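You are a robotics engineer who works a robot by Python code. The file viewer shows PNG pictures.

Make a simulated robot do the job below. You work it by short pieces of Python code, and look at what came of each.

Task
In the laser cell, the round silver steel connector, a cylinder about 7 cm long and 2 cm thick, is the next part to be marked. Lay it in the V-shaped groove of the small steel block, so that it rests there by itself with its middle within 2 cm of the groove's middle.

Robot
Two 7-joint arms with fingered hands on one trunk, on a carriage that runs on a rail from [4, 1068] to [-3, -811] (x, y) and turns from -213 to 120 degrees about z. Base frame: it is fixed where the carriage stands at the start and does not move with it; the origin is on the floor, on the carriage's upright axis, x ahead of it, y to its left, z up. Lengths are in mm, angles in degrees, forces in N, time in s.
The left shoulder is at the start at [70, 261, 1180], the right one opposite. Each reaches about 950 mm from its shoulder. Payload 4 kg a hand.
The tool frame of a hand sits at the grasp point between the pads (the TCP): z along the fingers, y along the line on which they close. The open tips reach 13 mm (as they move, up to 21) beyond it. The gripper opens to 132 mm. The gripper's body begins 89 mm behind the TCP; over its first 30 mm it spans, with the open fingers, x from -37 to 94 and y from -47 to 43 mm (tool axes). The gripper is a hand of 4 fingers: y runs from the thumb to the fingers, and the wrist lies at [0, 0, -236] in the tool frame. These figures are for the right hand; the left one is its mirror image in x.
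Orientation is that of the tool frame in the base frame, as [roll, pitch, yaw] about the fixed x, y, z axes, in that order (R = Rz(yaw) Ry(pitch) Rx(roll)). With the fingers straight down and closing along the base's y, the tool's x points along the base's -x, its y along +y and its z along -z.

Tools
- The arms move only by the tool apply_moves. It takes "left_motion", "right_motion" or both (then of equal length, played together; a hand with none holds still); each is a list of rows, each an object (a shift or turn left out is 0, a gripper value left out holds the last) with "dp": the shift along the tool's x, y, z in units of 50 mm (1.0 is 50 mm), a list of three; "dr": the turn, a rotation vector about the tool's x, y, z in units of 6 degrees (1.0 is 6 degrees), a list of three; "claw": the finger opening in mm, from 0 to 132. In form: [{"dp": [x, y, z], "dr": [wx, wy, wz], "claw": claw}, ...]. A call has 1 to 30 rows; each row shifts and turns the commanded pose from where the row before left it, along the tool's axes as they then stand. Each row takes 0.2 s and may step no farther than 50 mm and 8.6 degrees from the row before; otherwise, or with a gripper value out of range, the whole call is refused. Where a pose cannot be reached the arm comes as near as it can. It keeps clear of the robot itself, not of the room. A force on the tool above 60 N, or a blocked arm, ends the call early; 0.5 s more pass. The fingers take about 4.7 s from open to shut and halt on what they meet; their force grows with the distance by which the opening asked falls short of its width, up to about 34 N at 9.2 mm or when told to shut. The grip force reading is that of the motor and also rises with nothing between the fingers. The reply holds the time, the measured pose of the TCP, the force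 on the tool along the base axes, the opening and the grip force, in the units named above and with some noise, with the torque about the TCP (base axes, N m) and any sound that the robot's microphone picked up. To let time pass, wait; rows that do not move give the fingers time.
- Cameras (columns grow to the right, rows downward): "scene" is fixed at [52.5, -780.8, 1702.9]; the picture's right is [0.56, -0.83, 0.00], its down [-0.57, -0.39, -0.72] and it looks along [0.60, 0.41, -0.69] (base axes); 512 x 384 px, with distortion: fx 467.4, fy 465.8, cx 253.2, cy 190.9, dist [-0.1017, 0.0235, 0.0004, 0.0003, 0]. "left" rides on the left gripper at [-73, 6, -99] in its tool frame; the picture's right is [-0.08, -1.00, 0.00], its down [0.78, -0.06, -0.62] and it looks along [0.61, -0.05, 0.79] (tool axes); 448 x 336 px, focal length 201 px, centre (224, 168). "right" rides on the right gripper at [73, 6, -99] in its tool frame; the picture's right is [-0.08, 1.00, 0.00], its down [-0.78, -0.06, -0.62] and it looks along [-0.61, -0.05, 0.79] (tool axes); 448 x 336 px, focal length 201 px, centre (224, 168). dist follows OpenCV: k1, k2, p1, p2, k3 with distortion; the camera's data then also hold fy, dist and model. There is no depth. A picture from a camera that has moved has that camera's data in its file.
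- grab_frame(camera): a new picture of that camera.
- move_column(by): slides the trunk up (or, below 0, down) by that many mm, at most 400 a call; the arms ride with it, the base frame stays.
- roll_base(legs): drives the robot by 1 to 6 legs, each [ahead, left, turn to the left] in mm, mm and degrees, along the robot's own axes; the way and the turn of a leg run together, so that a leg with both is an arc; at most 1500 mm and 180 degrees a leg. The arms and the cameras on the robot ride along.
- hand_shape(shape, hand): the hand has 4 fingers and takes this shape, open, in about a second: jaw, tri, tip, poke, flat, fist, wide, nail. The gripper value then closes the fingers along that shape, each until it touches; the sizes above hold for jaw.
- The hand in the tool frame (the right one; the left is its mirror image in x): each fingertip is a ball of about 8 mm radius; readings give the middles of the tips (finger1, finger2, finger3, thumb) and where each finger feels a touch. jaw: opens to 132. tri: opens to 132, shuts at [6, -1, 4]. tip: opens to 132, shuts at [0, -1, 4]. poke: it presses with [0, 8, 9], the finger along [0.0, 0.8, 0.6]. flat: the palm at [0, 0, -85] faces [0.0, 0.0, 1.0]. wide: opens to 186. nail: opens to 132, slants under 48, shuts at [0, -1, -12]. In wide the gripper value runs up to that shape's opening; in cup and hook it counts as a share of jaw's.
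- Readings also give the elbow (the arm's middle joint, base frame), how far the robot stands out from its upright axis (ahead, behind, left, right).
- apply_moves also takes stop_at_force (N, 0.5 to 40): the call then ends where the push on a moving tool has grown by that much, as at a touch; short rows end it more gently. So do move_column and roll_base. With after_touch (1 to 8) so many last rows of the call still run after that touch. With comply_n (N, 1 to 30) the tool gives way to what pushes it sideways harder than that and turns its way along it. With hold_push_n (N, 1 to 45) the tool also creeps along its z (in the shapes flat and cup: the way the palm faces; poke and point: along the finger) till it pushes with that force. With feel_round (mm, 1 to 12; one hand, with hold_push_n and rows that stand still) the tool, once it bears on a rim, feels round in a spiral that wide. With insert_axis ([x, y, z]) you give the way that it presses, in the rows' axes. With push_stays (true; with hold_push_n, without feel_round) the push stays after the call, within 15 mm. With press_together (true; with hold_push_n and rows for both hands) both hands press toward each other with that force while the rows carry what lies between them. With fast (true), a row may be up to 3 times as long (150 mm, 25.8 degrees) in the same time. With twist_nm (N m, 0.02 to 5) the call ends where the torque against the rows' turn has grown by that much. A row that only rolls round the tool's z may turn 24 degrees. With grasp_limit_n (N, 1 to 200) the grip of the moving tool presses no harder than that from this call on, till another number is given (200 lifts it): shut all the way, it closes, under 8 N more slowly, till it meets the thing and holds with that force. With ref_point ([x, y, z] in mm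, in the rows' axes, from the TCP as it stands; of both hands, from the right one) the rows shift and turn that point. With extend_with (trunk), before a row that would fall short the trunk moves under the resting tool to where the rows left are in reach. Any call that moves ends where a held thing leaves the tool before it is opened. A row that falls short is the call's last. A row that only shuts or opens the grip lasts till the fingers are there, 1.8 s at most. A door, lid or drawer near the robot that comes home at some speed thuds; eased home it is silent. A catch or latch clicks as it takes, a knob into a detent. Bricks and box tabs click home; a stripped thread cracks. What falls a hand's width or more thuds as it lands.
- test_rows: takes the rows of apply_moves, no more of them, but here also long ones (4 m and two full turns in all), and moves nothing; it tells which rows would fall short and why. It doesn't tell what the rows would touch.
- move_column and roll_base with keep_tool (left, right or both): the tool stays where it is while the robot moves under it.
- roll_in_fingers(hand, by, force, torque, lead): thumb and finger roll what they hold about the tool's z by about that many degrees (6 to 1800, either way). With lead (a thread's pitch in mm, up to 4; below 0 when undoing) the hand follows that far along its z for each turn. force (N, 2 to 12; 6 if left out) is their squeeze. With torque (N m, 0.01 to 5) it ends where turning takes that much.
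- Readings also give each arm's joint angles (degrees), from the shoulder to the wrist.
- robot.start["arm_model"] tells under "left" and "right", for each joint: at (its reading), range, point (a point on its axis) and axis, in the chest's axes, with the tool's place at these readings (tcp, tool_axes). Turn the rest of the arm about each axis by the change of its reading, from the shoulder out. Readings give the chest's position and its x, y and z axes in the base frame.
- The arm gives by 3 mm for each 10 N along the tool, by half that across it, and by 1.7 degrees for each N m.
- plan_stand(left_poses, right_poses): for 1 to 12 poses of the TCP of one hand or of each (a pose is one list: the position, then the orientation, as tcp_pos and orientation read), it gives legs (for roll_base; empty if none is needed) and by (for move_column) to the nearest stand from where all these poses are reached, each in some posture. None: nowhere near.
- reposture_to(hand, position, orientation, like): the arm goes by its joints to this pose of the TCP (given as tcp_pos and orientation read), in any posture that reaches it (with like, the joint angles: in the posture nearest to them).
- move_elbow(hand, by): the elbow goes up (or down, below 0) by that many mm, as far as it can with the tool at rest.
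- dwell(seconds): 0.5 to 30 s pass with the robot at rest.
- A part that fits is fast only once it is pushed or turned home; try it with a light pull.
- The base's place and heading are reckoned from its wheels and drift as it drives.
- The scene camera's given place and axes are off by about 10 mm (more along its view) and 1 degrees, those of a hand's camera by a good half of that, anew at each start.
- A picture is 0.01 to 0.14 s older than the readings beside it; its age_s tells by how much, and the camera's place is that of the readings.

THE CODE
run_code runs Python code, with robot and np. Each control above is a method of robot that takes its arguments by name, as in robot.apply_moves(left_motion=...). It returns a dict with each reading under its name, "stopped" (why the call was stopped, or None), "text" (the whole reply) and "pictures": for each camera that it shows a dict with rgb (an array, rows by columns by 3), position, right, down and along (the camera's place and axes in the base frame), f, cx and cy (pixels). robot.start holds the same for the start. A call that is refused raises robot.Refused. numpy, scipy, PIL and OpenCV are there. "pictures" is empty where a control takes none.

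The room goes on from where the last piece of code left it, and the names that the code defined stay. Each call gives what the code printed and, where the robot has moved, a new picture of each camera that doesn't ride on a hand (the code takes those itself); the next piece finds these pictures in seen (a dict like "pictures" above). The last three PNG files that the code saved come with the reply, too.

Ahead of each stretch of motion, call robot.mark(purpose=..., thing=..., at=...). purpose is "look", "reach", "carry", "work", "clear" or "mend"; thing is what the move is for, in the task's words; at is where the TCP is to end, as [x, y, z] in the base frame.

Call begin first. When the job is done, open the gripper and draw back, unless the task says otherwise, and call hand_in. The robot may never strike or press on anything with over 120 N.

Request:
begin()

```text
The code runs in /workdir/runs/start0.
t: 0.0
left_tcp_pos: [332.4, -47.4, 1182.4]
left_orientation: [180.0, 0.0, -180.0]
left_wrist_force: [-0.5, 0.7, 0.4]
left_torque: [-0.02, 0.02, -0.04]
left_width: 132.0
left_finger_force: 0.0
left_shape: jaw
left_fingertips: [[-23.0, 73.8, 5.3], [-1.0, 74.1, 5.0], [23.0, 73.7, 4.4], [-0.3, -76.0, 4.1]]
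left_joint angles: [158.7, 3.5, -106.2, 112.6, 156.5, -66.4, 172.5]
left_elbow: [214.0, 254.6, 1525.9]
right_tcp_pos: [166.2, -552.4, 1164.3]
right_orientation: [-180.0, 0.0, 180.0]
right_wrist_force: [0.2, -0.2, 1.1]
right_torque: [0.0, -0.01, 0.04]
right_width: 131.8
right_finger_force: 0.0
right_shape: jaw
right_fingertips: [[23.8, 74.1, 5.5], [-0.4, 74.2, 5.1], [-23.2, 73.1, 4.8], [0.0, -74.5, 4.1]]
right_joint angles: [129.2, -3.6, 61.6, 134.3, 42.1, 81.3, -47.1]
right_elbow: [351.1, -263.2, 1426.3]
trunk travel left (down, up): [-658.0, 282.0]
robot x, y, heading: [2.2, -2.8, 0.2]
stands out: [433.0, 218.0, 1279.0, 1022.0]
chest position: [-0.1, 0.6, 1180.1]
chest axes: [[1.0, 0.0, 0.0], [0.0, 1.0, 0.0], [0.0, 0.0, 1.0]]
at 0 s; pictures: scene
```

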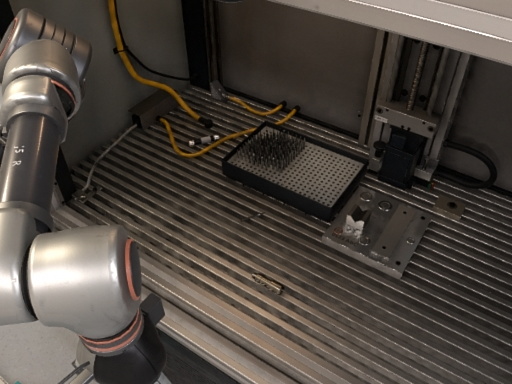

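```python
from PIL import Image
import cv2
print(robot.start.keys())
print(robot.start['arm_model'])
p=robot.start['pictures']['scene']
print({k:v for k,v in p.items() if k!='rgb'})
Image.fromarray(p['rgb']).resize((1536,1152),Image.LANCZOS).save('s.png')
for h in ['left','right']:
    r=robot.grab_frame(camera=h)
    q=r['pictures'][h]
    print({k:v for k,v in q.items() if k!='rgb'})
    Image.fromarray(q['rgb']).resize((896,672),Image.LANCZOS).save(h+'.png')
```

```text
dict_keys(['stopped', 'text', 't', 'left_tcp_pos', 'left_orientation', 'left_wrist_force', 'left_torque', 'left_width', 'left_finger_force', 'left_shape', 'left_fingertips', 'left_joint angles', 'left_elbow', 'right_tcp_pos', 'right_orientation', 'right_wrist_force', 'right_torque', 'right_width', 'right_finger_force', 'right_shape', 'right_fingertips', 'right_joint angles', 'right_elbow', 'trunk travel left (down, up)', 'robot x, y, heading', 'stands out', 'chest position', 'chest axes', 'pictures', 'arm_model'])
{'left': {'at': [158.69, 3.54, -106.21, 112.65, 156.53, -66.36, 172.46], 'range': [[-66.0, 170.0], [-23.0, 147.0], [-147.0, 147.0], [2.0, 144.0], [-164.0, 164.0], [-115.0, 115.0], [-172.0, 172.0]], 'point': [[70.0, 187.9, 0.0], [70.0, 261.0, 0.0], [110.5, 267.9, 103.9], [214.0, 254.0, 345.0], [240.5, 148.1, 329.0], [331.7, -47.4, 238.9], [331.7, -47.4, 183.9]], 'axis': [[0.0, -1.0, 0.0], [-0.9316, 0.0, 0.3634], [-0.3627, -0.0617, -0.9299], [0.8884, 0.2786, -0.365], [-0.1202, 0.9083, 0.4008], [-0.9914, -0.1312, 0.0001], [0.0001, 0.0003, 1.0]], 'slides': [False, False, False, False, False, False, False], 'tcp': [331.7, -47.5, 2.6], 'tool_axes': [[-1.0, 0.0001, 0.0001], [0.0001, 1.0, -0.0003], [-0.0001, -0.0003, -1.0]]}, 'right': {'at': [129.17, -3.64, 61.64, 134.26, 42.14, 81.34, -47.08], 'range':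 [[-66.0, 170.0], [-23.0, 147.0], [-147.0, 147.0], [2.0, 144.0], [-164.0, 164.0], [-115.0, 115.0], [-172.0, 172.0]], 'point': [[70.0, -188.0, 0.0], [70.0, -261.1, 0.0], [156.5, -254.0, 70.4], [350.3, -264.9, 247.5], [285.5, -353.9, 254.5], [166.9, -552.6, 220.6], [166.9, -552.6, 165.6]], 'axis': [[0.0, -1.0, 0.0], [0.6316, 0.0, -0.7753], [0.7738, 0.0634, 0.6303], [0.5791, -0.474, -0.6633], [-0.7239, -0.6732, -0.1509], [0.681, -0.7323, 0.0001], [0.0003, 0.0002, -1.0]], 'slides': [False, False, False, False, False, False, False], 'tcp': [167.0, -552.5, -15.8], 'tool_axes': [[-1.0, 0.0, -0.0003], [0.0, 1.0, 0.0002], [0.0003, 0.0002, -1.0]]}}
{'position': array([  52.5, -780.8, 1702.9]), 'right': array([ 0.5622, -0.827 ,  0.    ]), 'down': array([-0.573 , -0.3895, -0.7211]), 'along': array([ 0.5964,  0.4054, -0.6928]), 'f': 467.4, 'cx': 253.2, 'cy': 190.9, 'fy': 465.8, 'dist': array([-0.1017,  0.0235,  0.0004,  0.0003,  0.    ]), 'model': 'radial', 'age_s': 0.101}
{'position': array([ 404.9,  -40.7, 1282.8]), 'right': array([ 0.0762, -0.9971,  0.001 ]), 'down': array([-0.7854, -0.0594,  0.6162]), 'along': array([-0.6143, -0.0477, -0.7877]), 'f': 200.9, 'cx': 224.0, 'cy': 168.0, 'age_s': 0.034}
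{'position': array([  93.2, -546. , 1261.8]), 'right': array([ 0.0776,  0.997 , -0.001 ]), 'down': array([ 0.7846, -0.0604,  0.6171]), 'along': array([ 0.6151, -0.0487, -0.787 ]), 'f': 200.9, 'cx': 224.0, 'cy': 168.0, 'age_s': 0.049}
at 0 s; pictures: s.png, left.png, right.png
```

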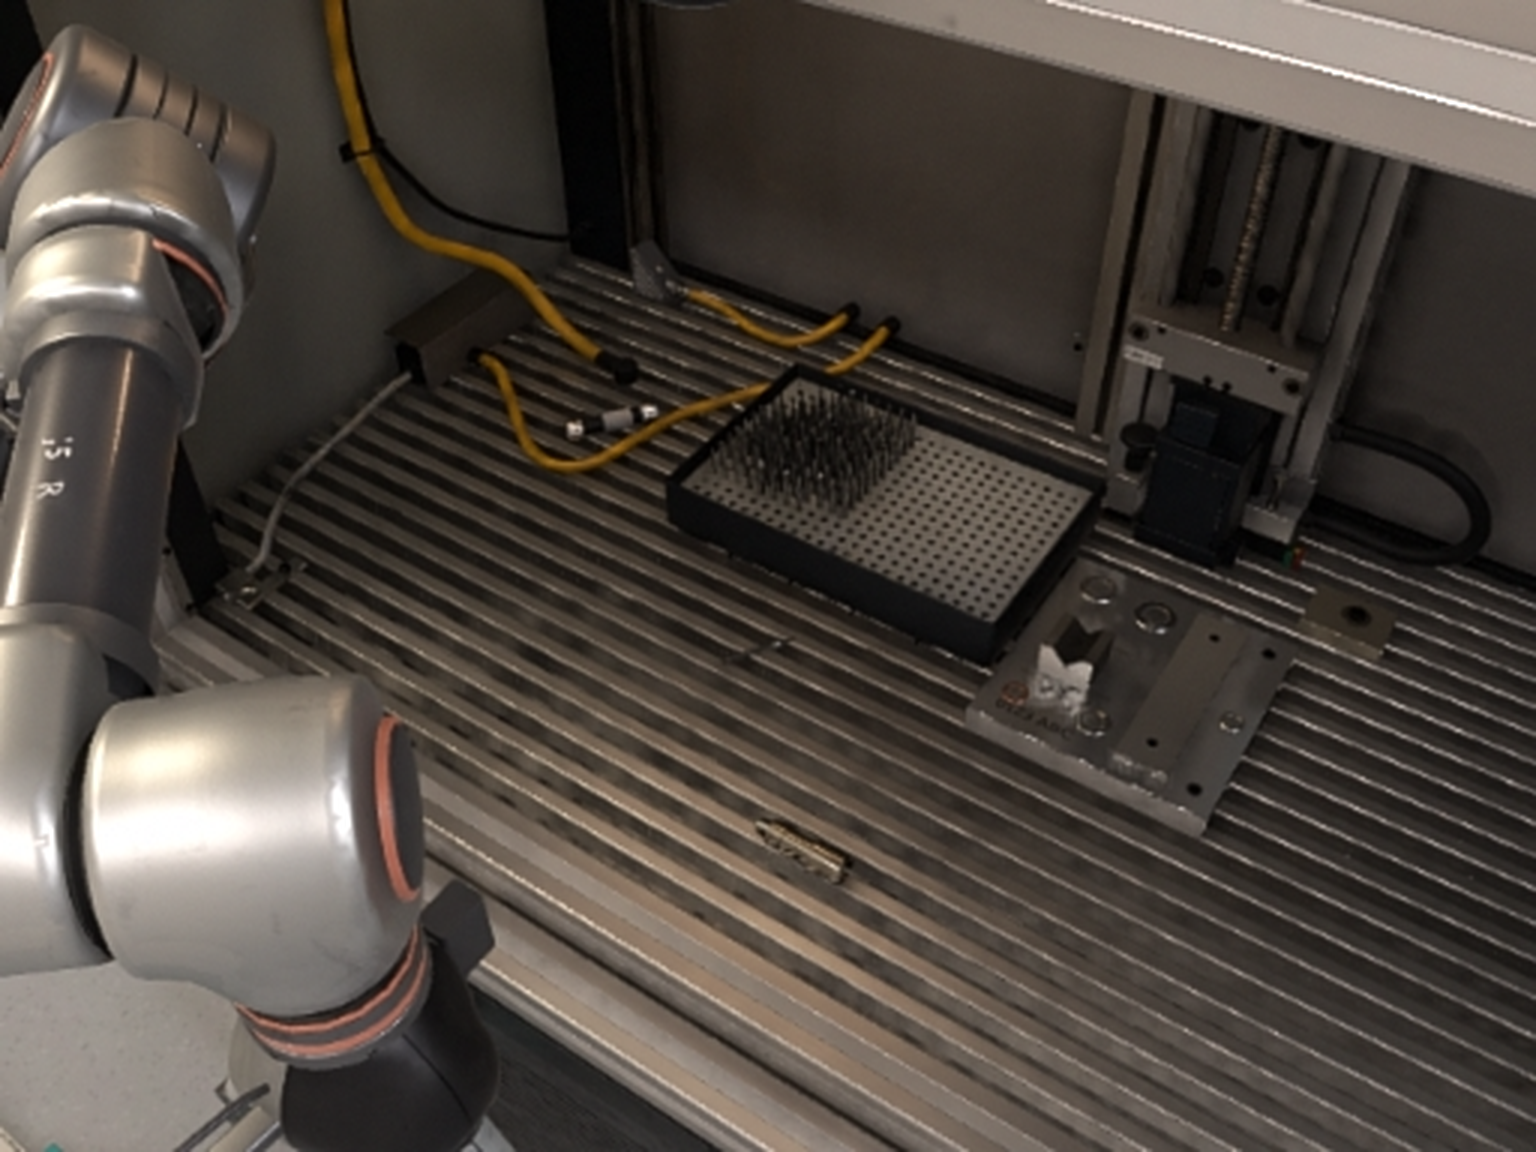

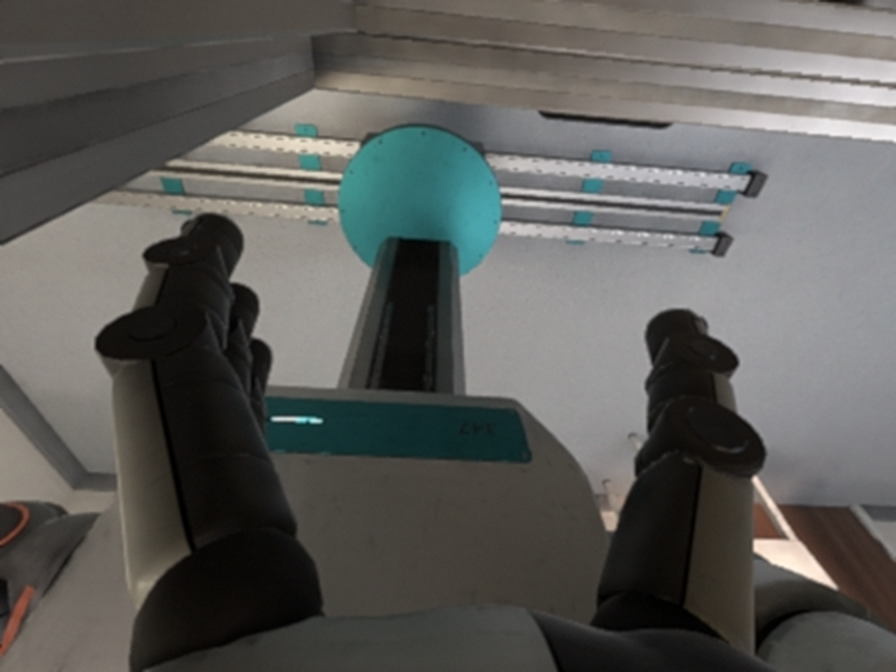

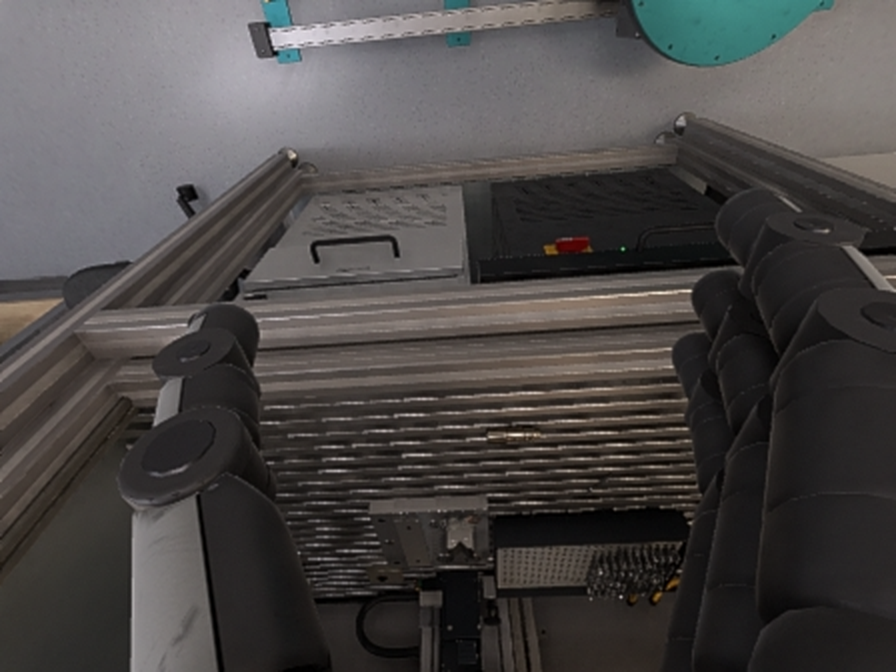

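```python
def avg(cam,n=6):
    ims=[]
    for i in range(n):
        q=robot.grab_frame(camera=cam)['pictures'][cam]
        ims.append(q['rgb'].astype(float))
    q=dict(q); q['rgb']=np.mean(ims,0).round().astype(np.uint8)
    return q
S0=avg('scene'); R0=avg('right')
def crop(q,u,v,w,h,s,gain=1.0,gam=1.0):
    im=Image.fromarray(q['rgb']).crop((u,v,u+w,v+h)).resize((w*s,h*s),Image.BICUBIC)
    a=np.clip(255*(np.array(im)/255.*gain)**gam,0,255).astype(np.uint8)
    return Image.fromarray(a)
def mont(ims,name,cols=2):
    w=max(i.width for i in ims);h=max(i.height for i in ims)
    M=Image.new('RGB',(w*cols,h*((len(ims)+cols-1)//cols)))
    for k,i in enumerate(ims): M.paste(i,(w*(k%cols),h*(k//cols)))
    M.save(name)
mont([crop(S0,240,263,56,42,12,1.3),crop(S0,325,200,56,42,12,1.3),crop(R0,230,198,56,42,12,1.3),crop(R0,202,245,56,42,12,1.6)],'a.png')
mont([crop(S0,175,120,56,42,12,1.3),crop(S0,225,195,56,42,12,1.3)],'b.png')
```

```text
at 0 s; pictures: a.png, b.png
```

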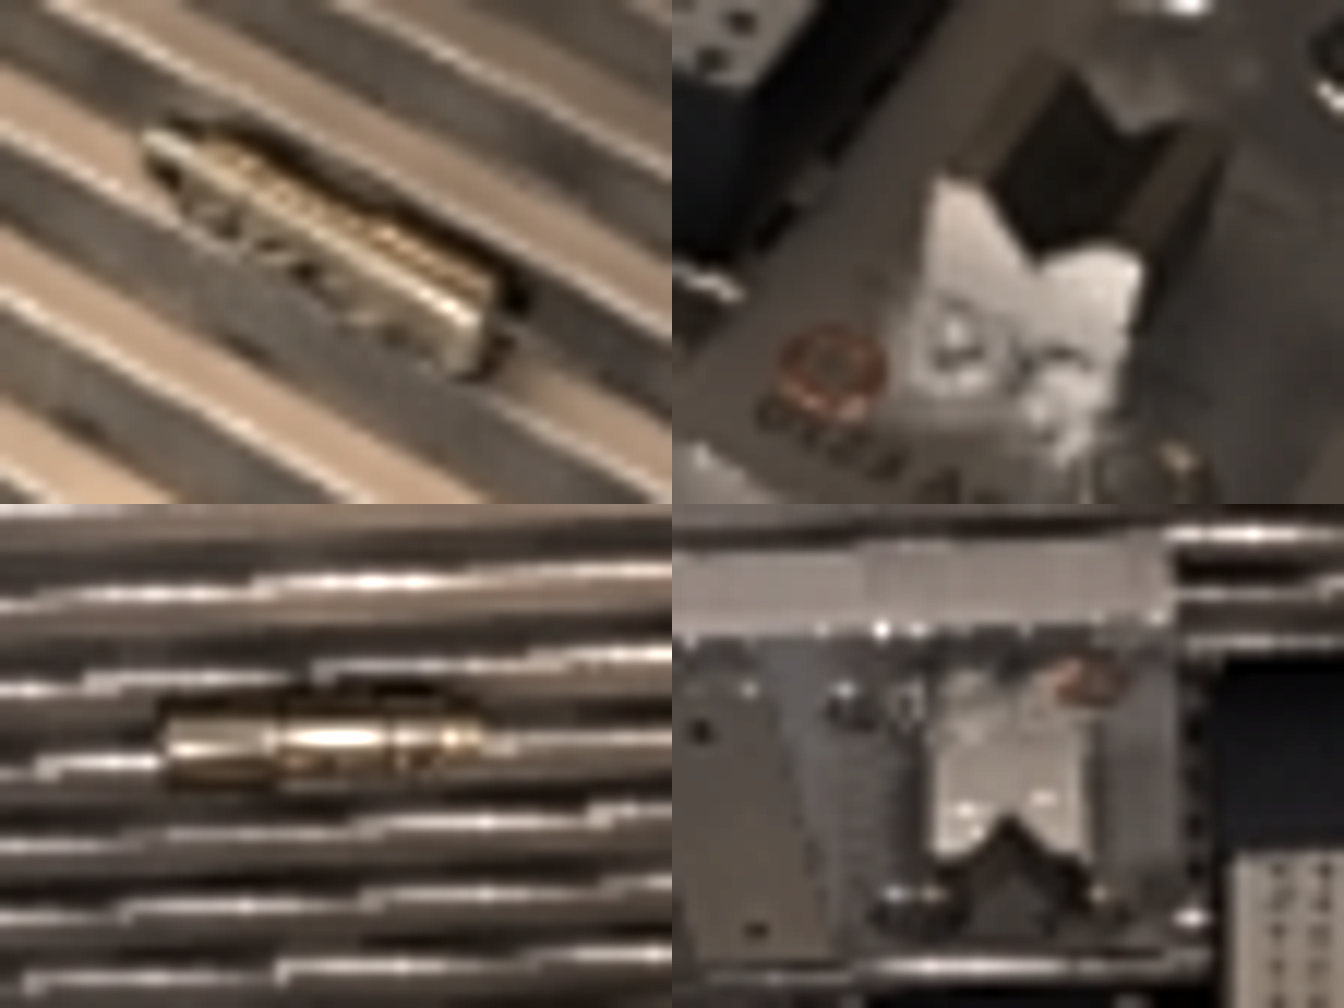

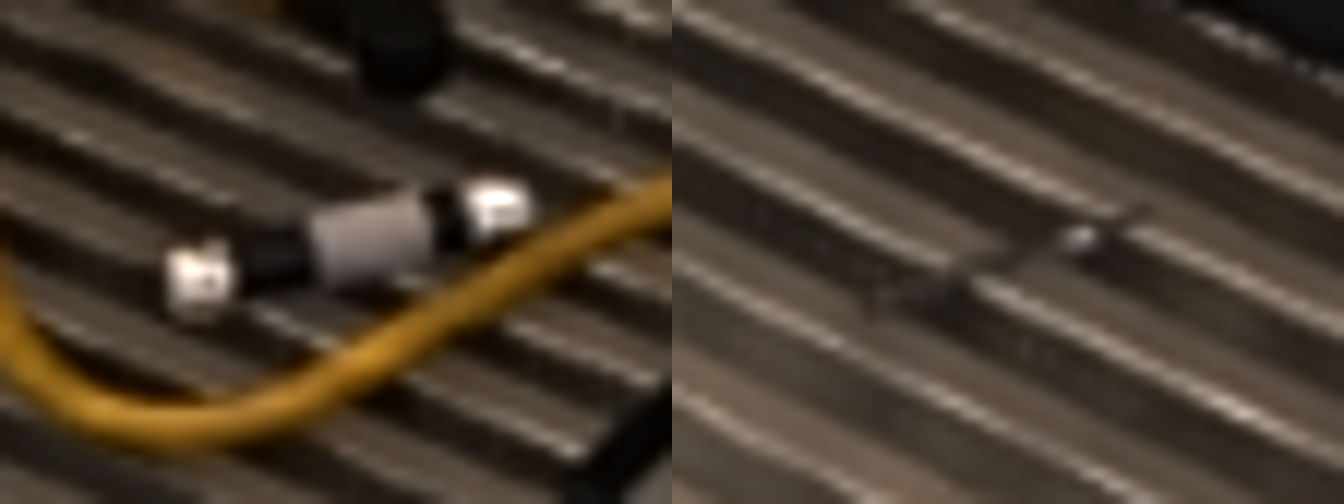

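```python
def ray(q,u,v):
    if 'dist' in q:
        K=np.array([[q['f'],0,q['cx']],[0,q['fy'],q['cy']],[0,0,1]])
        x,y=cv2.undistortPoints(np.array([[[u,v]]],float),K,np.array(q['dist']))[0,0]
    else: x,y=(u-q['cx'])/q['f'],(v-q['cy'])/q['f']
    d=q['along']+x*q['right']+y*q['down']
    return np.array(q['position'],float),d/np.linalg.norm(d)
def tri(*obs):
    A=np.zeros((3,3));b=np.zeros(3);rs=[ray(*o) for o in obs]
    for p,d in rs:
        M=np.eye(3)-np.outer(d,d);A+=M;b+=M@p
    X=np.linalg.solve(A,b)
    return X.round(1),[round(float(np.linalg.norm(np.cross(X-p,d))),1) for p,d in rs]
def onz(q,u,v,z):
    p,d=ray(q,u,v);return (p+d*(z-p[2])/d[2]).round(1)
def onx(q,u,v,x):
    p,d=ray(q,u,v);return (p+d*(x-p[0])/d[0]).round(1)
def proj(q,X):
    d=np.array(X,float)-q['position'];x,y=d@q['right']/(d@q['along']),d@q['down']/(d@q['along'])
    if 'dist' in q:
        k1,k2,p1,p2,k3=q['dist'];r=x*x+y*y;s=1+k1*r+k2*r*r
        x,y=x*s+2*p1*x*y+p2*(r+2*x*x),y*s+p1*(r+2*y*y)+2*p2*x*y
    return np.array([q['cx']+q['f']*x,q['cy']+q.get('fy',q['f'])*y])
def c(u0,v0,x,y,s=12,w=672,h=504): return (u0+(x%w)/s-.5,v0+(y%h)/s-.5)
print('thin end',tri((S0,*c(240,263,150,150)),(R0,*c(230,198,485,742))))
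print('thick end',tri((S0,*c(240,263,485,330)),(R0,*c(230,198,165,752))))
print('V front bottom',tri((S0,*c(325,200,1037,265)),(R0,*c(202,245,1008,815))))
print('front left top',tri((S0,*c(325,200,937,177)),(R0,*c(202,245,1087,850))))
print('front right top',tri((S0,*c(325,200,1143,262)),(R0,*c(202,245,930,857))))
print('plate front left',tri((S0,966/3,712/3),(R0,*c(202,245,1172,622))))
print('plate front right',tri((S0,1203/3,820/3),(R0,370/2,514/2)))
Image.fromarray(R0['rgb']).resize((1344,1008),Image.BICUBIC).save('r.png')
```

```text
thin end (array([ 508.9, -465.6,  940. ]), [2.8, 2.8])
thick end (array([ 510.8, -531.1,  937.7]), [1.6, 1.6])
V front bottom (array([ 734.8, -580.4,  962.8]), [1.8, 1.8])
front left top (array([ 734.3, -559.6,  973. ]), [1.1, 1.1])
front right top (array([ 735.7, -599.8,  973.1]), [0.5, 0.5])
plate front left (array([ 669.3, -536.2,  946.7]), [3.0, 3.0])
plate front right (array([ 676.3, -713.7,  944.3]), [2.4, 2.4])
at 0 s; pictures: r.png
```

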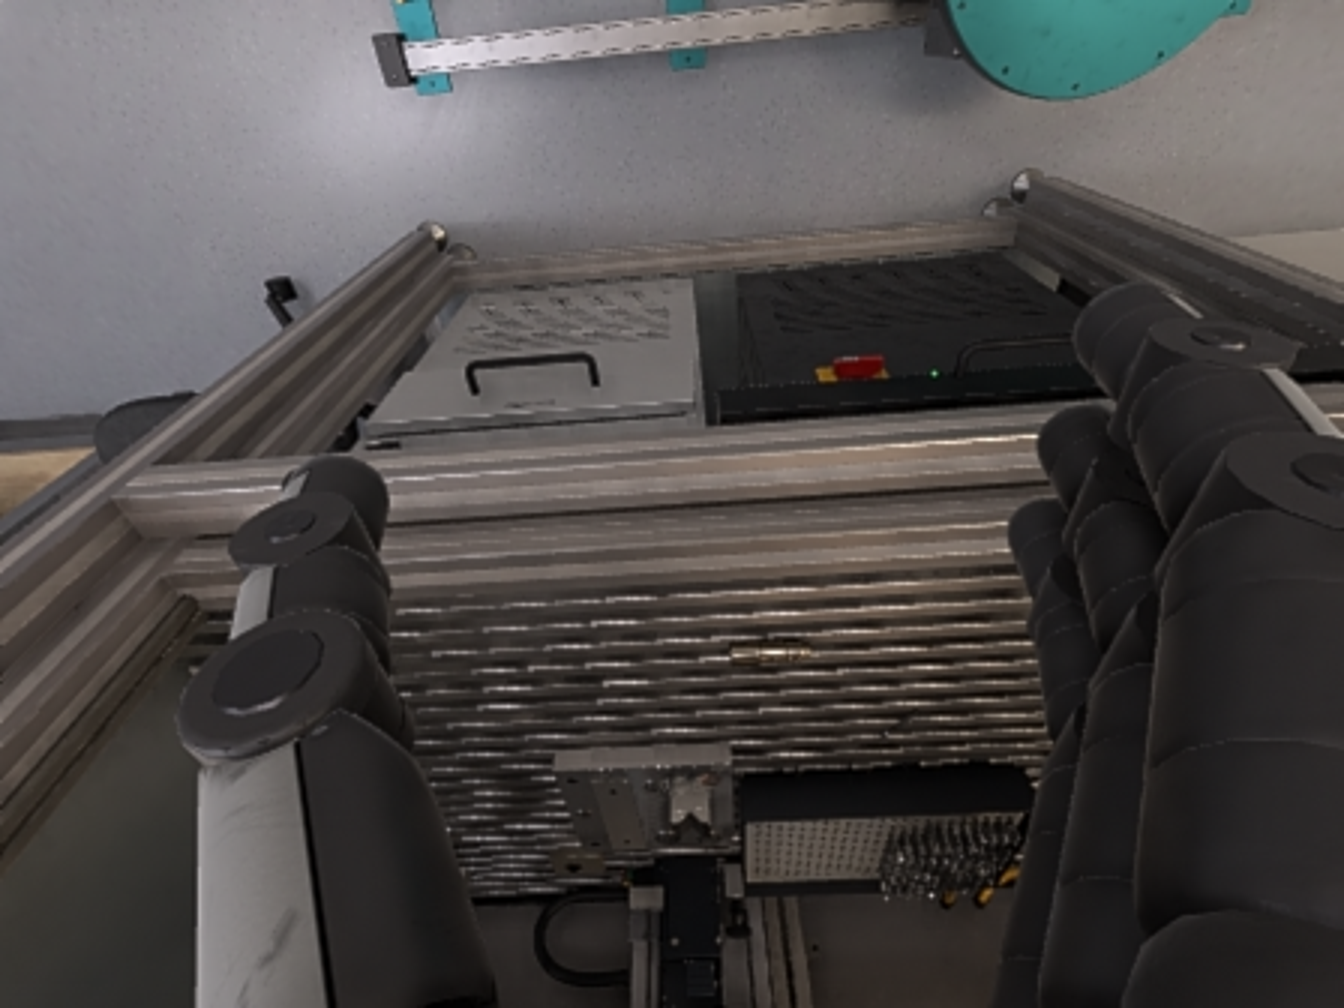

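```python
for x in [300,350,400,450]:
    print(x,onx(S0,810/3,0,x),onx(S0,1535/3,192/3,x))
print('back top corners',onz(S0,*c(325,200,1035,52),973),onz(S0,*c(325,200,1068,65),973),onz(S0,*c(325,200,1188,118),973),onz(S0,*c(325,200,1228,130),973))
print('front top',onz(S0,*c(325,200,937,177),973),onz(S0,*c(325,200,980,187),973),onz(S0,*c(325,200,1108,247),973),onz(S0,*c(325,200,1143,262),973))
print('V bottom back',onz(S0,*c(325,200,1122,137),961),onz(S0,*c(325,200,1037,265),961))
print('front edges', [onz(S0,u/3,v/3,928) for u,v in [(500,1000),(720,1150),(430,800),(900,1100),(220,520),(570,260),(1500,570)]])
print('R', [onz(R0,u/3,v/3,928) for u,v in [(700,430),(700,495),(700,580),(120,500),(150,470),(190,600)]])
print('floor', [onz(R0,u/3,v/3,0) for u,v in [(432,235),(1022,185)]])
print('column',[onx(S0,u/3,v/3,960) for u,v in [(1130,320),(1310,370),(1170,100),(1410,170)]])
print('R bottom',[onx(R0,230,335,x) for x in (400,600,750,950)])
L0=avg('left',2)
print([onz(L0,u/2,v/2,880) for u,v in [(315,88),(896,140)]])
```

```text
300 [ 300.  -625.3 1589.6] [ 300.  -771.5 1591.1]
350 [ 350.  -593.9 1566.7] [ 350.  -769.6 1568.5]
400 [ 400.  -562.5 1543.8] [ 400.  -767.7 1546. ]
450 [ 450.  -531.1 1520.9] [ 450.  -765.9 1523.4]
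back top corners [ 772.4 -561.7  973. ] [ 772.8 -568.2  973. ] [ 772.7 -592.2  973. ] [ 774.  -599.5  973. ]
front top [ 733.6 -560.7  973. ] [ 735.7 -568.2  973. ] [ 735.2 -593.6  973. ] [ 735.4 -600.3  973. ]
V bottom back [ 773.2 -580.9  961. ] [ 735.2 -581.7  961. ]
front edges [array([ 317.7, -408.7,  928. ]), array([ 316.6, -574.2,  928. ]), array([ 405.2, -267.2,  928. ]), array([ 399.6, -643.1,  928. ]), array([516.9,  85.5, 928. ]), array([1000.9,  104.6,  928. ]), array([1064.6, -828.8,  928. ])]
R [array([ 295.3, -544.1,  928. ]), array([ 347.7, -546.6,  928. ]), array([ 431. , -550.7,  928. ]), array([ 320.8, -952.1,  928. ]), array([ 298. , -915.5,  928. ]), array([ 422.2, -961.2,  928. ])]
floor [array([  371.2, -1043.5,     0. ]), array([370.5,  90.7,   0. ])]
column [array([ 960. , -508. , 1104.8]), array([ 960. , -648. , 1115.4]), array([ 960. , -504.5, 1284.4]), array([ 960. , -670.5, 1283.5])]
R bottom [array([ 400. , -562.7, 1195.6]), array([ 600. , -573.6, 1152.4]), array([ 750. , -581.8, 1120. ]), array([ 950. , -592.7, 1076.9])]
[array([351.5,  69.3, 880. ]), array([ 350.7, -459.5,  880. ])]
at 0 s; pictures: none, as the robot has not moved
```

```python
from scipy.spatial.transform import Rotation as Rot
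for yaw in (90,-90):
    r=robot.plan_stand(right_poses=[[510,-498,940,180,0,yaw],[510,-498,1030,180,0,yaw],[755,-580,1040,180,0,180],[765,-580,980,180,0,180]])
    print(r['text'])
def Rm(o): return Rot.from_euler('xyz',o,degrees=True)
def row(p0,R0_,p1,R1,claw=None):
    d={'dp':(R0_.inv().apply(np.array(p1,float)-p0)/50).tolist(),'dr':(np.degrees((R0_.inv()*R1).as_rotvec())/6).tolist()}
    if claw is not None:d['claw']=float(claw)
    return d
p0=np.array(robot.start['right_tcp_pos']);Q0=Rm(robot.start['right_orientation'])
for yaw in (90,-90):
    P=[(p0,Q0),(np.array([510,-498,1030.]),Rm([180,0,yaw])),(np.array([510,-498,940.]),Rm([180,0,yaw])),(np.array([520,-498,1020.]),Rm([180,0,yaw])),(np.array([755,-580,1030.]),Rm([180,0,180])),(np.array([755,-580,980.]),Rm([180,0,180]))]
    print(yaw,robot.test_rows(right_motion=[row(*P[i],*P[i+1]) for i in range(len(P)-1)])['text'])
```

```text
legs: [[-1.1, -303.5, 0.0], [0.0, 0.0, 30.0]]
by: 0.0
legs: [[-1.1, -303.5, 0.0], [0.0, 0.0, 30.0]]
by: 0.0
90 right hand would fall short: row 4, 5 (row 4: the arm is stretched; short by 44.0 mm and 15.0 degrees; no clear posture reaches the last pose from here; it does with the tool turned by [0.0, -30.0, 0.0] degrees about the base axes; with extend_with the robot looks for a place from which the rows are in reach)
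right fingertips at the last pose, as now bent (base frame): [[733.0, -506.0, 975.0], [756.0, -506.0, 975.0], [779.0, -506.0, 975.0], [756.0, -655.0, 976.0]]
-90 right hand would fall short: row 4, 5 (row 4: the arm is stretched; short by 44.0 mm and 15.0 degrees; no clear posture reaches the last pose from here; it does with the tool turned by [0.0, -30.0, 0.0] degrees about the base axes; with extend_with the robot looks for a place from which the rows are in reach)
right fingertips at the last pose, as now bent (base frame): [[733.0, -506.0, 975.0], [756.0, -506.0, 975.0], [779.0, -506.0, 975.0], [756.0, -655.0, 976.0]]
at 0 s; pictures: scene
```

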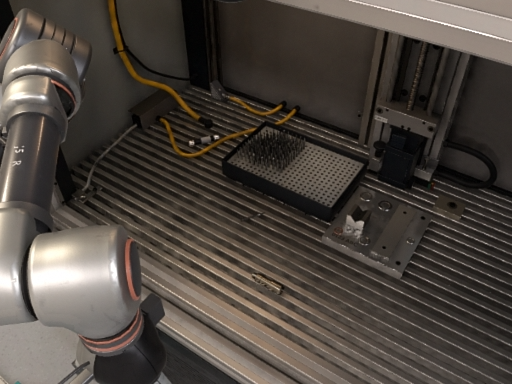

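```python
def show(r):
    print('stopped',r['stopped'],'t',r['t'])
    for k in ['right_tcp_pos','right_orientation','right_wrist_force','right_width','right_finger_force','right_fingertips','right_joint angles','right_elbow','robot x, y, heading','chest position']:
        print(' ',k,r.get(k))
    print([ (k,r[k]) for k in r if k not in robot.start])
robot.mark(purpose='reach',thing='steel connector',at=[303,-690,1104])
r=robot.move_column(by=-60);show(r)
if not r['stopped']:
    r=robot.roll_base(legs=[[-27,-199,15]]);print(r['text'])
```

```text
stopped None t 1.3
  right_tcp_pos [166.3, -552.0, 1105.1]
  right_orientation [-180.0, 0.1, 180.0]
  right_wrist_force [-0.8, -0.8, 0.1]
  right_width 131.8
  right_finger_force 0.1
  right_fingertips [[23.8, 74.1, 5.5], [-0.4, 74.2, 5.1], [-23.2, 73.1, 4.8], [0.0, -74.5, 4.1]]
  right_joint angles [129.1, -3.6, 61.6, 134.3, 42.2, 81.3, -47.1]
  right_elbow [349.2, -264.7, 1368.4]
  robot x, y, heading [2.2, -2.8, 0.2]
  chest position [-0.1, 0.9, 1121.0]
[]
t: 3.1
left_tcp_pos: [331.3, -157.3, 1122.5]
left_orientation: [-179.8, -0.1, -164.8]
left_wrist_force: [-0.7, 0.4, -0.4]
left_torque: [-0.03, 0.07, -0.01]
left_width: 132.0
left_finger_force: 0.0
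left_shape: jaw
left_fingertips: [[-23.0, 73.8, 5.3], [-1.0, 74.1, 5.0], [23.0, 73.7, 4.4], [-0.3, -76.0, 4.1]]
left_joint angles: [158.7, 3.6, -106.3, 112.7, 156.5, -66.3, 172.5]
left_elbow: [139.0, 101.3, 1463.5]
right_tcp_pos: [306.1, -688.3, 1105.6]
right_orientation: [-179.9, 0.0, -164.6]
right_wrist_force: [0.1, -0.7, -0.6]
right_torque: [0.01, -0.01, 0.03]
right_width: 131.8
right_finger_force: 0.0
right_shape: jaw
right_fingertips: [[23.8, 74.1, 5.5], [-0.4, 74.2, 5.1], [-23.2, 73.1, 4.8], [0.0, -74.5, 4.1]]
right_joint angles: [129.1, -3.6, 61.7, 134.3, 42.2, 81.3, -47.1]
right_elbow: [407.4, -364.8, 1368.6]
trunk travel left (down, up): [-598.0, 342.0]
robot x, y, heading: [-1.2, -199.2, 15.2]
stands out: [513.0, 336.0, 1459.0, 823.0]
chest position: [-0.4, -199.7, 1120.9]
chest axes: [[0.9646, 0.2636, -0.0006], [-0.2636, 0.9646, -0.0016], [0.0001, 0.0017, 1.0]]
at 3 s; pictures: scene
```

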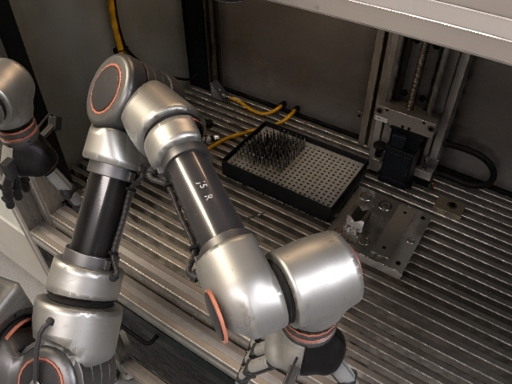

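```python
R1=avg('right')
Image.fromarray(R1['rgb']).resize((1344,1008),Image.BICUBIC).save('r.png')
a=proj(R1,[510,-498,938]);b=proj(R1,[754,-580,968]);print(a,b)
a0=(a-[28,21]).astype(int);b0=(b-[28,21]).astype(int);print(a0,b0)
mont([crop(R1,*a0,56,42,12,1.4),crop(R1,*b0,56,42,12,1.6)],'a.png')
p0=np.array(r['right_tcp_pos']);Q0=Rm(r['right_orientation'])
yaw=-90
P=[(p0,Q0),(np.array([510,-498,1010.]),Rm([180,0,yaw])),(np.array([510,-498,940.]),Rm([180,0,yaw])),(np.array([520,-498,1020.]),Rm([180,0,yaw])),(np.array([755,-580,1030.]),Rm([180,0,180])),(np.array([770,-580,980.]),Rm([180,0,180]))]
print(yaw,robot.test_rows(right_motion=[row(*P[i],*P[i+1]) for i in range(len(P)-1)])['text'])
```

```text
[298.53989426 208.08697566] [232.60491833 275.26582736]
[270 187] [204 254]
-90 every row is in reach
right fingertips at the last pose, as now bent (base frame): [[747.0, -508.0, 974.0], [770.0, -508.0, 974.0], [793.0, -508.0, 974.0], [770.0, -657.0, 975.0]]
at 3 s; pictures: scene, r.png, a.png
```

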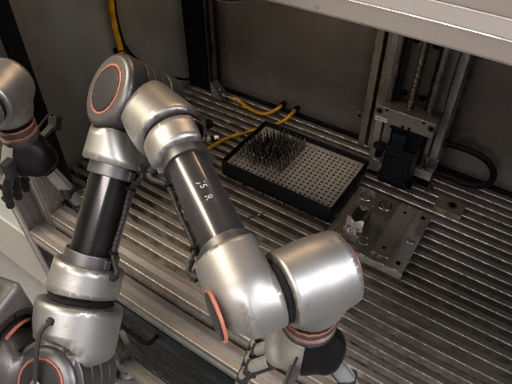

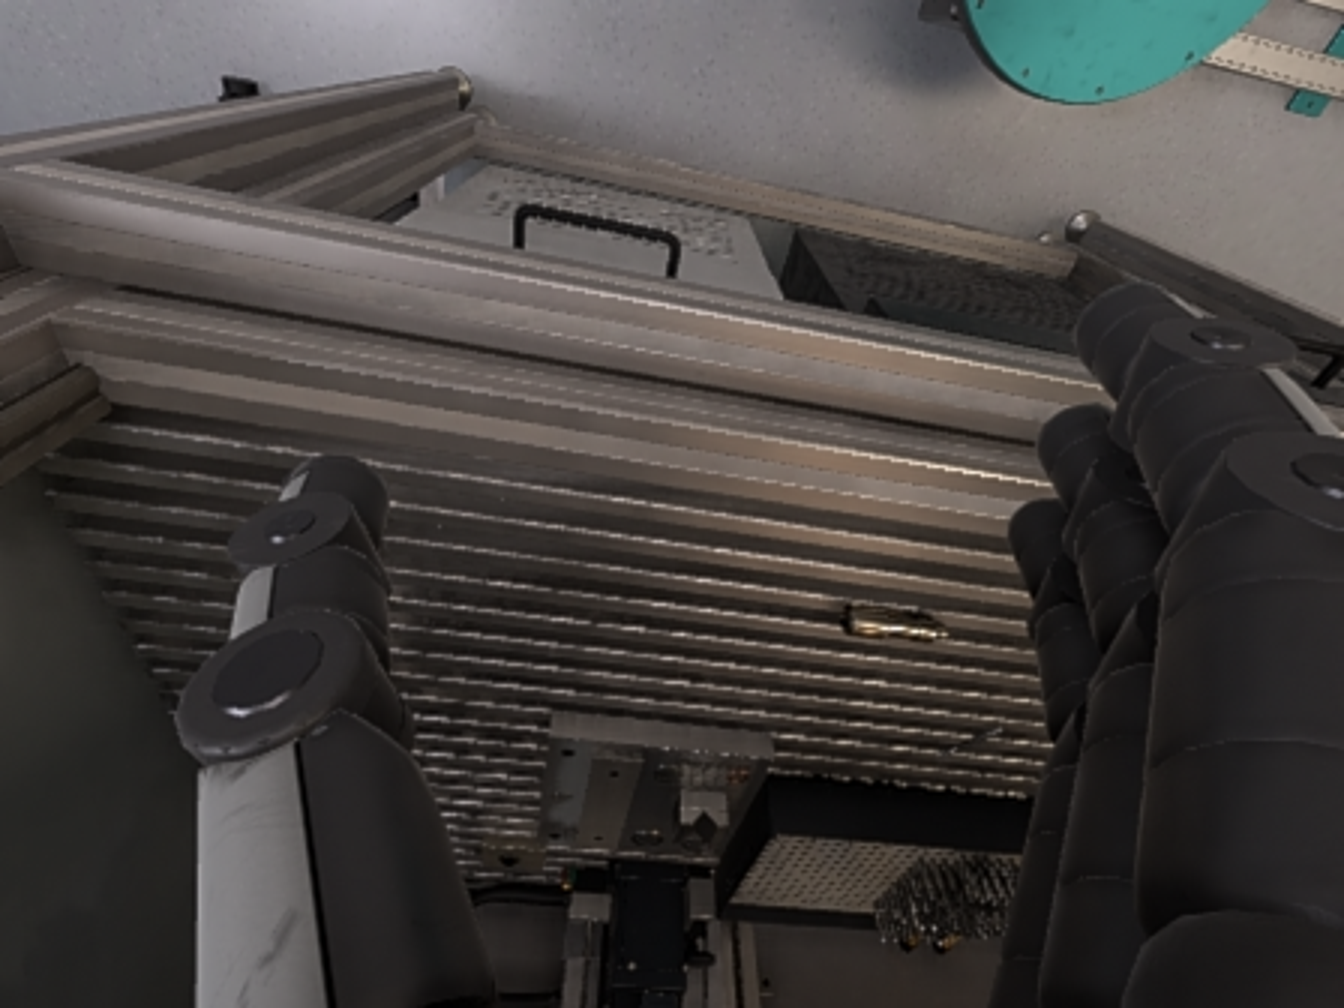

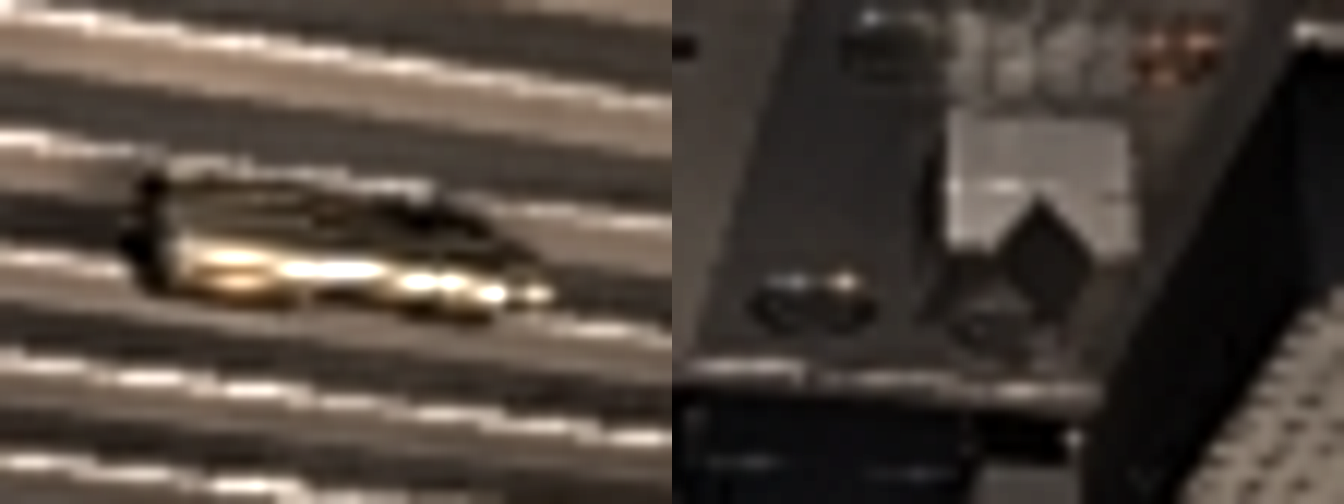

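```python
from scipy.spatial.transform import Slerp
cur=[np.array(r['right_tcp_pos']),Rm(r['right_orientation'])]
def path(p1,Q1,n,c0=None,c1=None,ctrl=None,ease=True):
    p0,Q0=cur;p1=np.array(p1,float)
    sl=Slerp([0,1],Rot.concatenate([Q0,Q1]));rows=[];pp,QQ=p0,Q0
    for i in range(1,n+1):
        t=i/n;s=(0.5*t+0.5*(3*t*t-2*t**3)) if ease else t
        pts=[p0]+[np.array(k,float) for k in (ctrl or [])]+[p1]
        while len(pts)>1: pts=[(1-s)*pts[j]+s*pts[j+1] for j in range(len(pts)-1)]
        p,Q=pts[0],sl(min(s,1))
        rows.append(row(pp,QQ,p,Q,None if c1 is None else c0+(c1-c0)*t));pp,QQ=p,Q
    return rows
def go(p1,Q1,n,c0=None,c1=None,ctrl=None,ease=True,**kw):
    r=robot.apply_moves(right_motion=path(p1,Q1,n,c0,c1,ctrl,ease),**kw)
    if r['stopped']: cur[:]=[np.array(r['right_tcp_pos']),Rm(r['right_orientation'])]
    else: cur[:]=[np.array(p1,float),Q1]
    show(r);return r
robot.mark(purpose='reach',thing='steel connector',at=[510,-500,1000])
r=go([510,-500,1000],Rm([180,0,-89]),14,132,50)
R2=avg('right')
Image.fromarray(R2['rgb']).resize((1344,1008),Image.BICUBIC).save('r.png')
print(proj(R2,[508.9,-465.6,940]),proj(R2,[510.8,-531,938]))
```

```text
stopped None t 6.7
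  right_tcp_pos [444.8, -561.7, 1031.9]
  right_orientation [-179.7, 0.0, -113.0]
  right_wrist_force [0.3, -0.2, 0.5]
  right_width 72.3
  right_finger_force 0.0
  right_fingertips [[22.5, 44.5, 4.8], [0.5, 43.2, 5.0], [-23.5, 44.2, 4.8], [-0.4, -46.5, 3.5]]
  right_joint angles [91.0, -19.9, 58.0, 139.0, 64.0, 109.8, -85.6]
  right_elbow [458.2, -243.9, 1142.0]
  robot x, y, heading [-1.2, -199.2, 15.2]
  chest position [-0.1, -201.8, 1119.3]
[('right hand out of reach, approached as far as the arm can', 'row 10 (row 10: the arm would meet the other arm; short by 23.0 mm and 6.0 degrees)'), ("right joints allow a turn about the tool's z of", [260.0, 0.0])]
[214.18709044 190.6560518 ] [185.12052115 153.87974423]
at 7 s; pictures: scene, r.png
```

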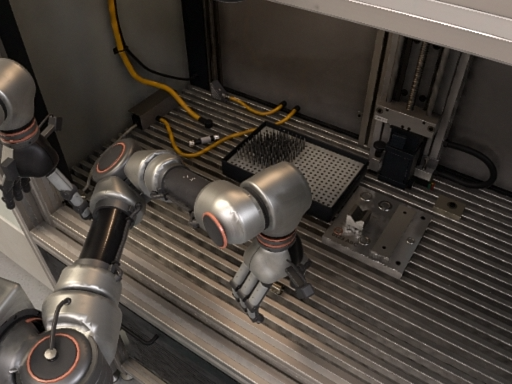

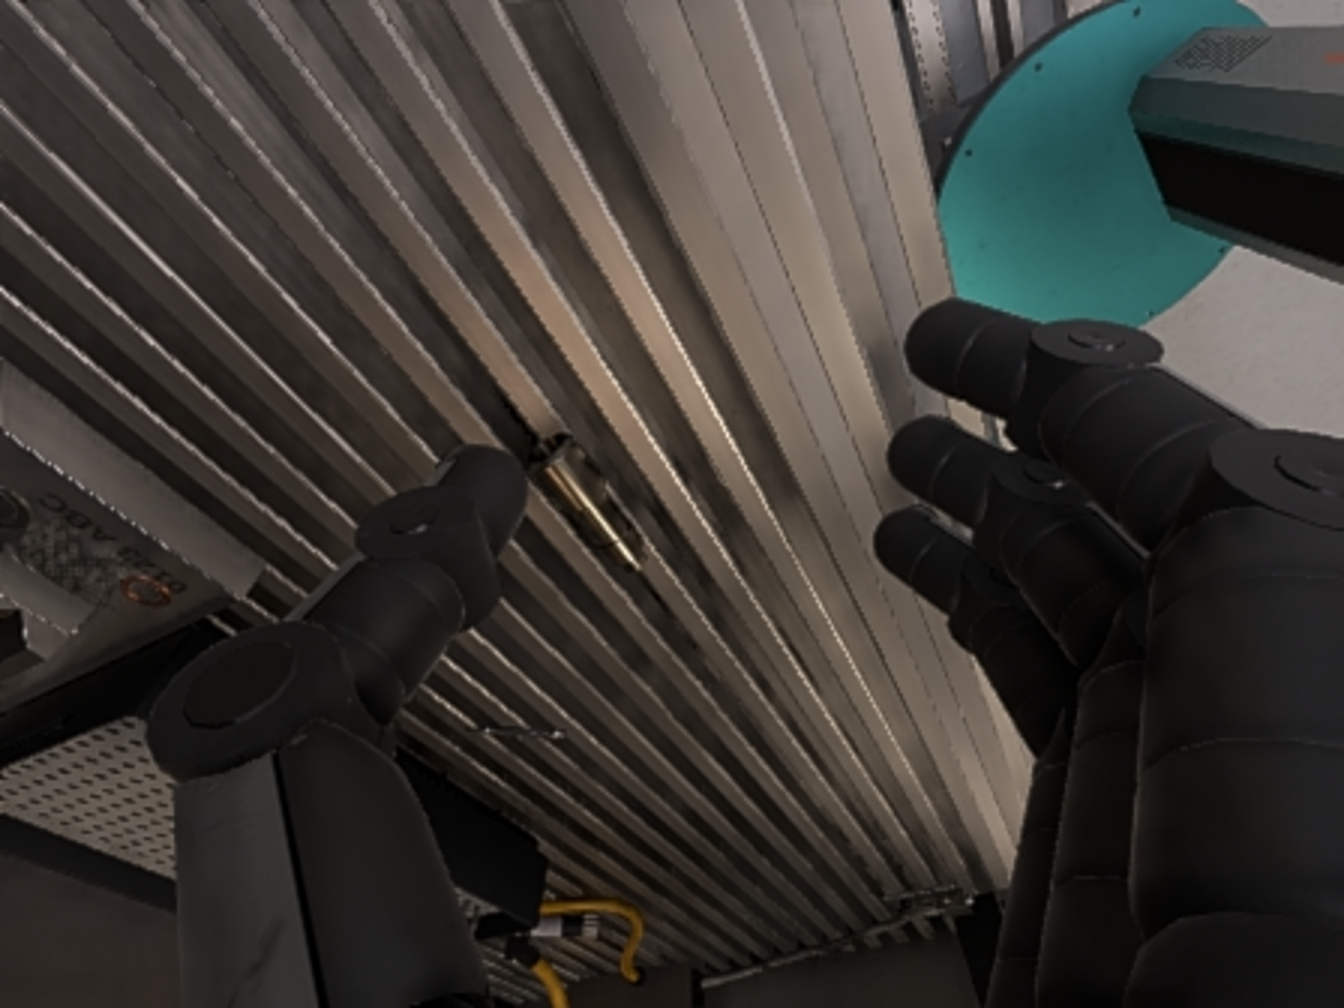

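```python
print(r['text'])
cur[:]=[np.array(r['right_tcp_pos']),Rm(r['right_orientation'])]
from scipy.optimize import least_squares
M=robot.start['arm_model']['right']
def fk(q,r):
    T=np.eye(4);pts=[]
    for i in range(7):
        a=np.array(M['axis'][i]);a/=np.linalg.norm(a);p=np.array(M['point'][i])
        pts.append(T[:3,:3]@p+T[:3,3])
        Ri=Rot.from_rotvec(a*np.radians(q[i]-M['at'][i])).as_matrix()
        Ti=np.eye(4);Ti[:3,:3]=Ri;Ti[:3,3]=p-Ri@p;T=T@Ti
    C=np.array(r['chest axes']).T;cp=np.array(r['chest position'])
    return C@(T[:3,:3]@M['tcp']+T[:3,3])+cp, C@T[:3,:3]@np.array(M['tool_axes']).T,[C@p+cp for p in pts]
q0=np.array(r['right_joint angles'])
print(fk(q0,r)[0],fk(q0,r)[2][3])
def ik(p,Q,j3,qs,r):
    def f(q):
        a,B,_=fk(q,r)
        return np.r_[a-p,200*(Rot.from_matrix(B)*Q.inv()).as_rotvec(),q[2]-j3]
    s=least_squares(f,qs);return s.x,s.cost
for name,p,Q in [('here',cur[0],cur[1]),('pre',[510,-500,1000],Rm([180,0,-89])),('grasp',[510,-500,940],Rm([180,0,-89])),('place',[755,-580,1000],Rm([180,0,180]))]:
    q=q0;print(name)
    for j3 in [60,45,30,15,0,-15,-30,-45]:
        q,cst=ik(np.array(p),Q,j3,q,r);print(q.round(0),round(cst,2),fk(q,r)[2][3].round(0))
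print(robot.test_rows(right_motion=path([510,-500,1000],Rm([180,0,-89]),6))['text'])
```

```text
t: 6.7
left_tcp_pos: [332.5, -158.5, 1122.6]
left_orientation: [-179.9, -0.1, -164.8]
left_wrist_force: [-0.3, -0.5, -0.4]
left_torque: [0.04, 0.02, 0.0]
left_width: 132.0
left_finger_force: 0.1
left_shape: jaw
left_fingertips: [[-23.0, 73.8, 5.3], [-1.0, 74.1, 5.0], [23.0, 73.7, 4.4], [-0.3, -76.0, 4.1]]
left_joint angles: [158.7, 3.6, -106.2, 112.7, 156.5, -66.3, 172.5]
left_elbow: [138.0, 99.4, 1465.9]
right_tcp_pos: [444.8, -561.7, 1031.9]
right_orientation: [-179.7, 0.0, -113.0]
right_wrist_force: [0.3, -0.2, 0.5]
right_torque: [0.01, 0.01, 0.02]
right_width: 72.3
right_finger_force: 0.0
right_shape: jaw
right_fingertips: [[22.5, 44.5, 4.8], [0.5, 43.2, 5.0], [-23.5, 44.2, 4.8], [-0.4, -46.5, 3.5]]
right_joint angles: [91.0, -19.9, 58.0, 139.0, 64.0, 109.8, -85.6]
right_elbow: [458.2, -243.9, 1142.0]
right hand out of reach, approached as far as the arm can: row 10 (row 10: the arm would meet the other arm; short by 23.0 mm and 6.0 degrees)
right joints allow a turn about the tool's z of: [260.0, 0.0]
trunk travel left (down, up): [-598.0, 342.0]
robot x, y, heading: [-1.2, -199.2, 15.2]
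stands out: [513.0, 336.0, 1459.0, 823.0]
chest position: [-0.1, -201.8, 1119.3]
chest axes: [[0.9646, 0.2636, -0.0001], [-0.2636, 0.9646, -0.0001], [0.0001, 0.0002, 1.0]]
[ 445.8301353  -562.19953815 1030.75433641] [ 455.74603735 -242.24559212 1142.09570452]
here
[ 94. -21.  60. 139.  64. 107. -85.] 0.0 [ 451. -236. 1157.]
[ 78. -11.  45. 139.  64. 126. -93.] 0.0 [ 476. -289. 1061.]
[  63.    5.   30.  139.   56.  150. -109.] 0.0 [ 477. -390.  973.]
[  53.   22.   15.  128.   -8.  176. -177.] 0.05 [ 456. -502.  936.]
[  53.   22.   14.  128.   -8.  176. -176.] 108.64 [ 456. -502.  936.]
[  53.   22.   13.  128.   -9.  176. -176.] 425.34 [ 455. -502.  936.]
[  53.   23.   12.  128.   -9.  176. -176.] 950.06 [ 455. -502.  936.]
[  53.   23.   11.  128.   -9.  176. -175.] 1682.68 [ 455. -503.  936.]
pre
[ 84. -29.  60. 134.  74. 113. -93.] 0.0 [ 424. -197. 1099.]
[ 70. -20.  45. 134.  77. 130. -97.] 0.0 [ 441. -243. 1019.]
[  58.   -5.   30.  134.   77.  152. -103.] 0.0 [ 449. -333.  942.]
[  49.   12.   15.  132.   57.  175. -128.] 0.0 [ 443. -438.  906.]
[  50.   13.    9.  125.    9.  184. -172.] 41.74 [ 445. -440.  909.]
[  50.   13.    8.  125.    9.  184. -171.] 277.52 [ 445. -441.  908.]
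[  49.   13.    7.  125.    9.  184. -170.] 721.23 [ 444. -442.  907.]
[  49.   13.    5.  125.   10.  184. -170.] 1372.8 [ 443. -443.  906.]
grasp
[ 72. -28.  60. 137.  86. 116. -91.] 0.0 [ 416. -204. 1029.]
[ 58. -18.  45. 137.  90. 135. -92.] 0.0 [ 418. -263.  944.]
[ 43.   3.  30. 136. 102. 162. -87.] 0.0 [ 408. -396.  865.]
[ 39.  11.  26. 135. 115. 170. -78.] 72.78 [ 401. -452.  856.]
[ 39.  12.  23. 136. 107. 172. -84.] 332.4 [ 403. -458.  858.]
[  34.   72.  -15.  137.   95.  245. -110.] 0.0 [ 320. -750. 1035.]
[  46.   79.  -30.  137.   96.  253. -111.] 0.0 [ 312. -763. 1077.]
[  59.   81.  -45.  136.   97.  257. -112.] 0.0 [ 307. -767. 1098.]
place
[ 84.   4.  60.  72. 106. 117.  35.] 0.0 [ 506. -388. 1096.]
[ 76.  11.  45.  70. 126. 127.  42.] 0.0 [ 504. -433. 1054.]
[ 71.  21.  30.  66. 150. 133.  54.] 0.0 [ 496. -492. 1033.]
[ 69.  31.  15.  60. 175. 133.  68.] 0.0 [ 484. -544. 1036.]
[ 71.  38.   0.  56. 195. 129.  79.] 0.0 [ 474. -581. 1051.]
[ 74.  44. -15.  52. 212. 125.  86.] 0.0 [ 465. -607. 1071.]
[ 78.  48. -30.  50. 226. 120.  90.] 0.0 [ 458. -624. 1091.]
[ 83.  51. -45.  48. 238. 115.  93.] 0.0 [ 452. -636. 1111.]
right hand would fall short: row 1, 2, 3, 4, 5, 6 (row 1: the arm would meet the other arm; short by 11.0 mm and 3.0 degrees; another posture of the arm reaches the last pose; with extend_with the robot looks for a place from which the rows are in reach)
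right fingertips at the last pose, as now bent (base frame): [[467.0, -524.0, 995.0], [466.0, -501.0, 995.0], [466.0, -478.0, 995.0], [556.0, -500.0, 996.0]]
at 7 s; pictures: scene
```

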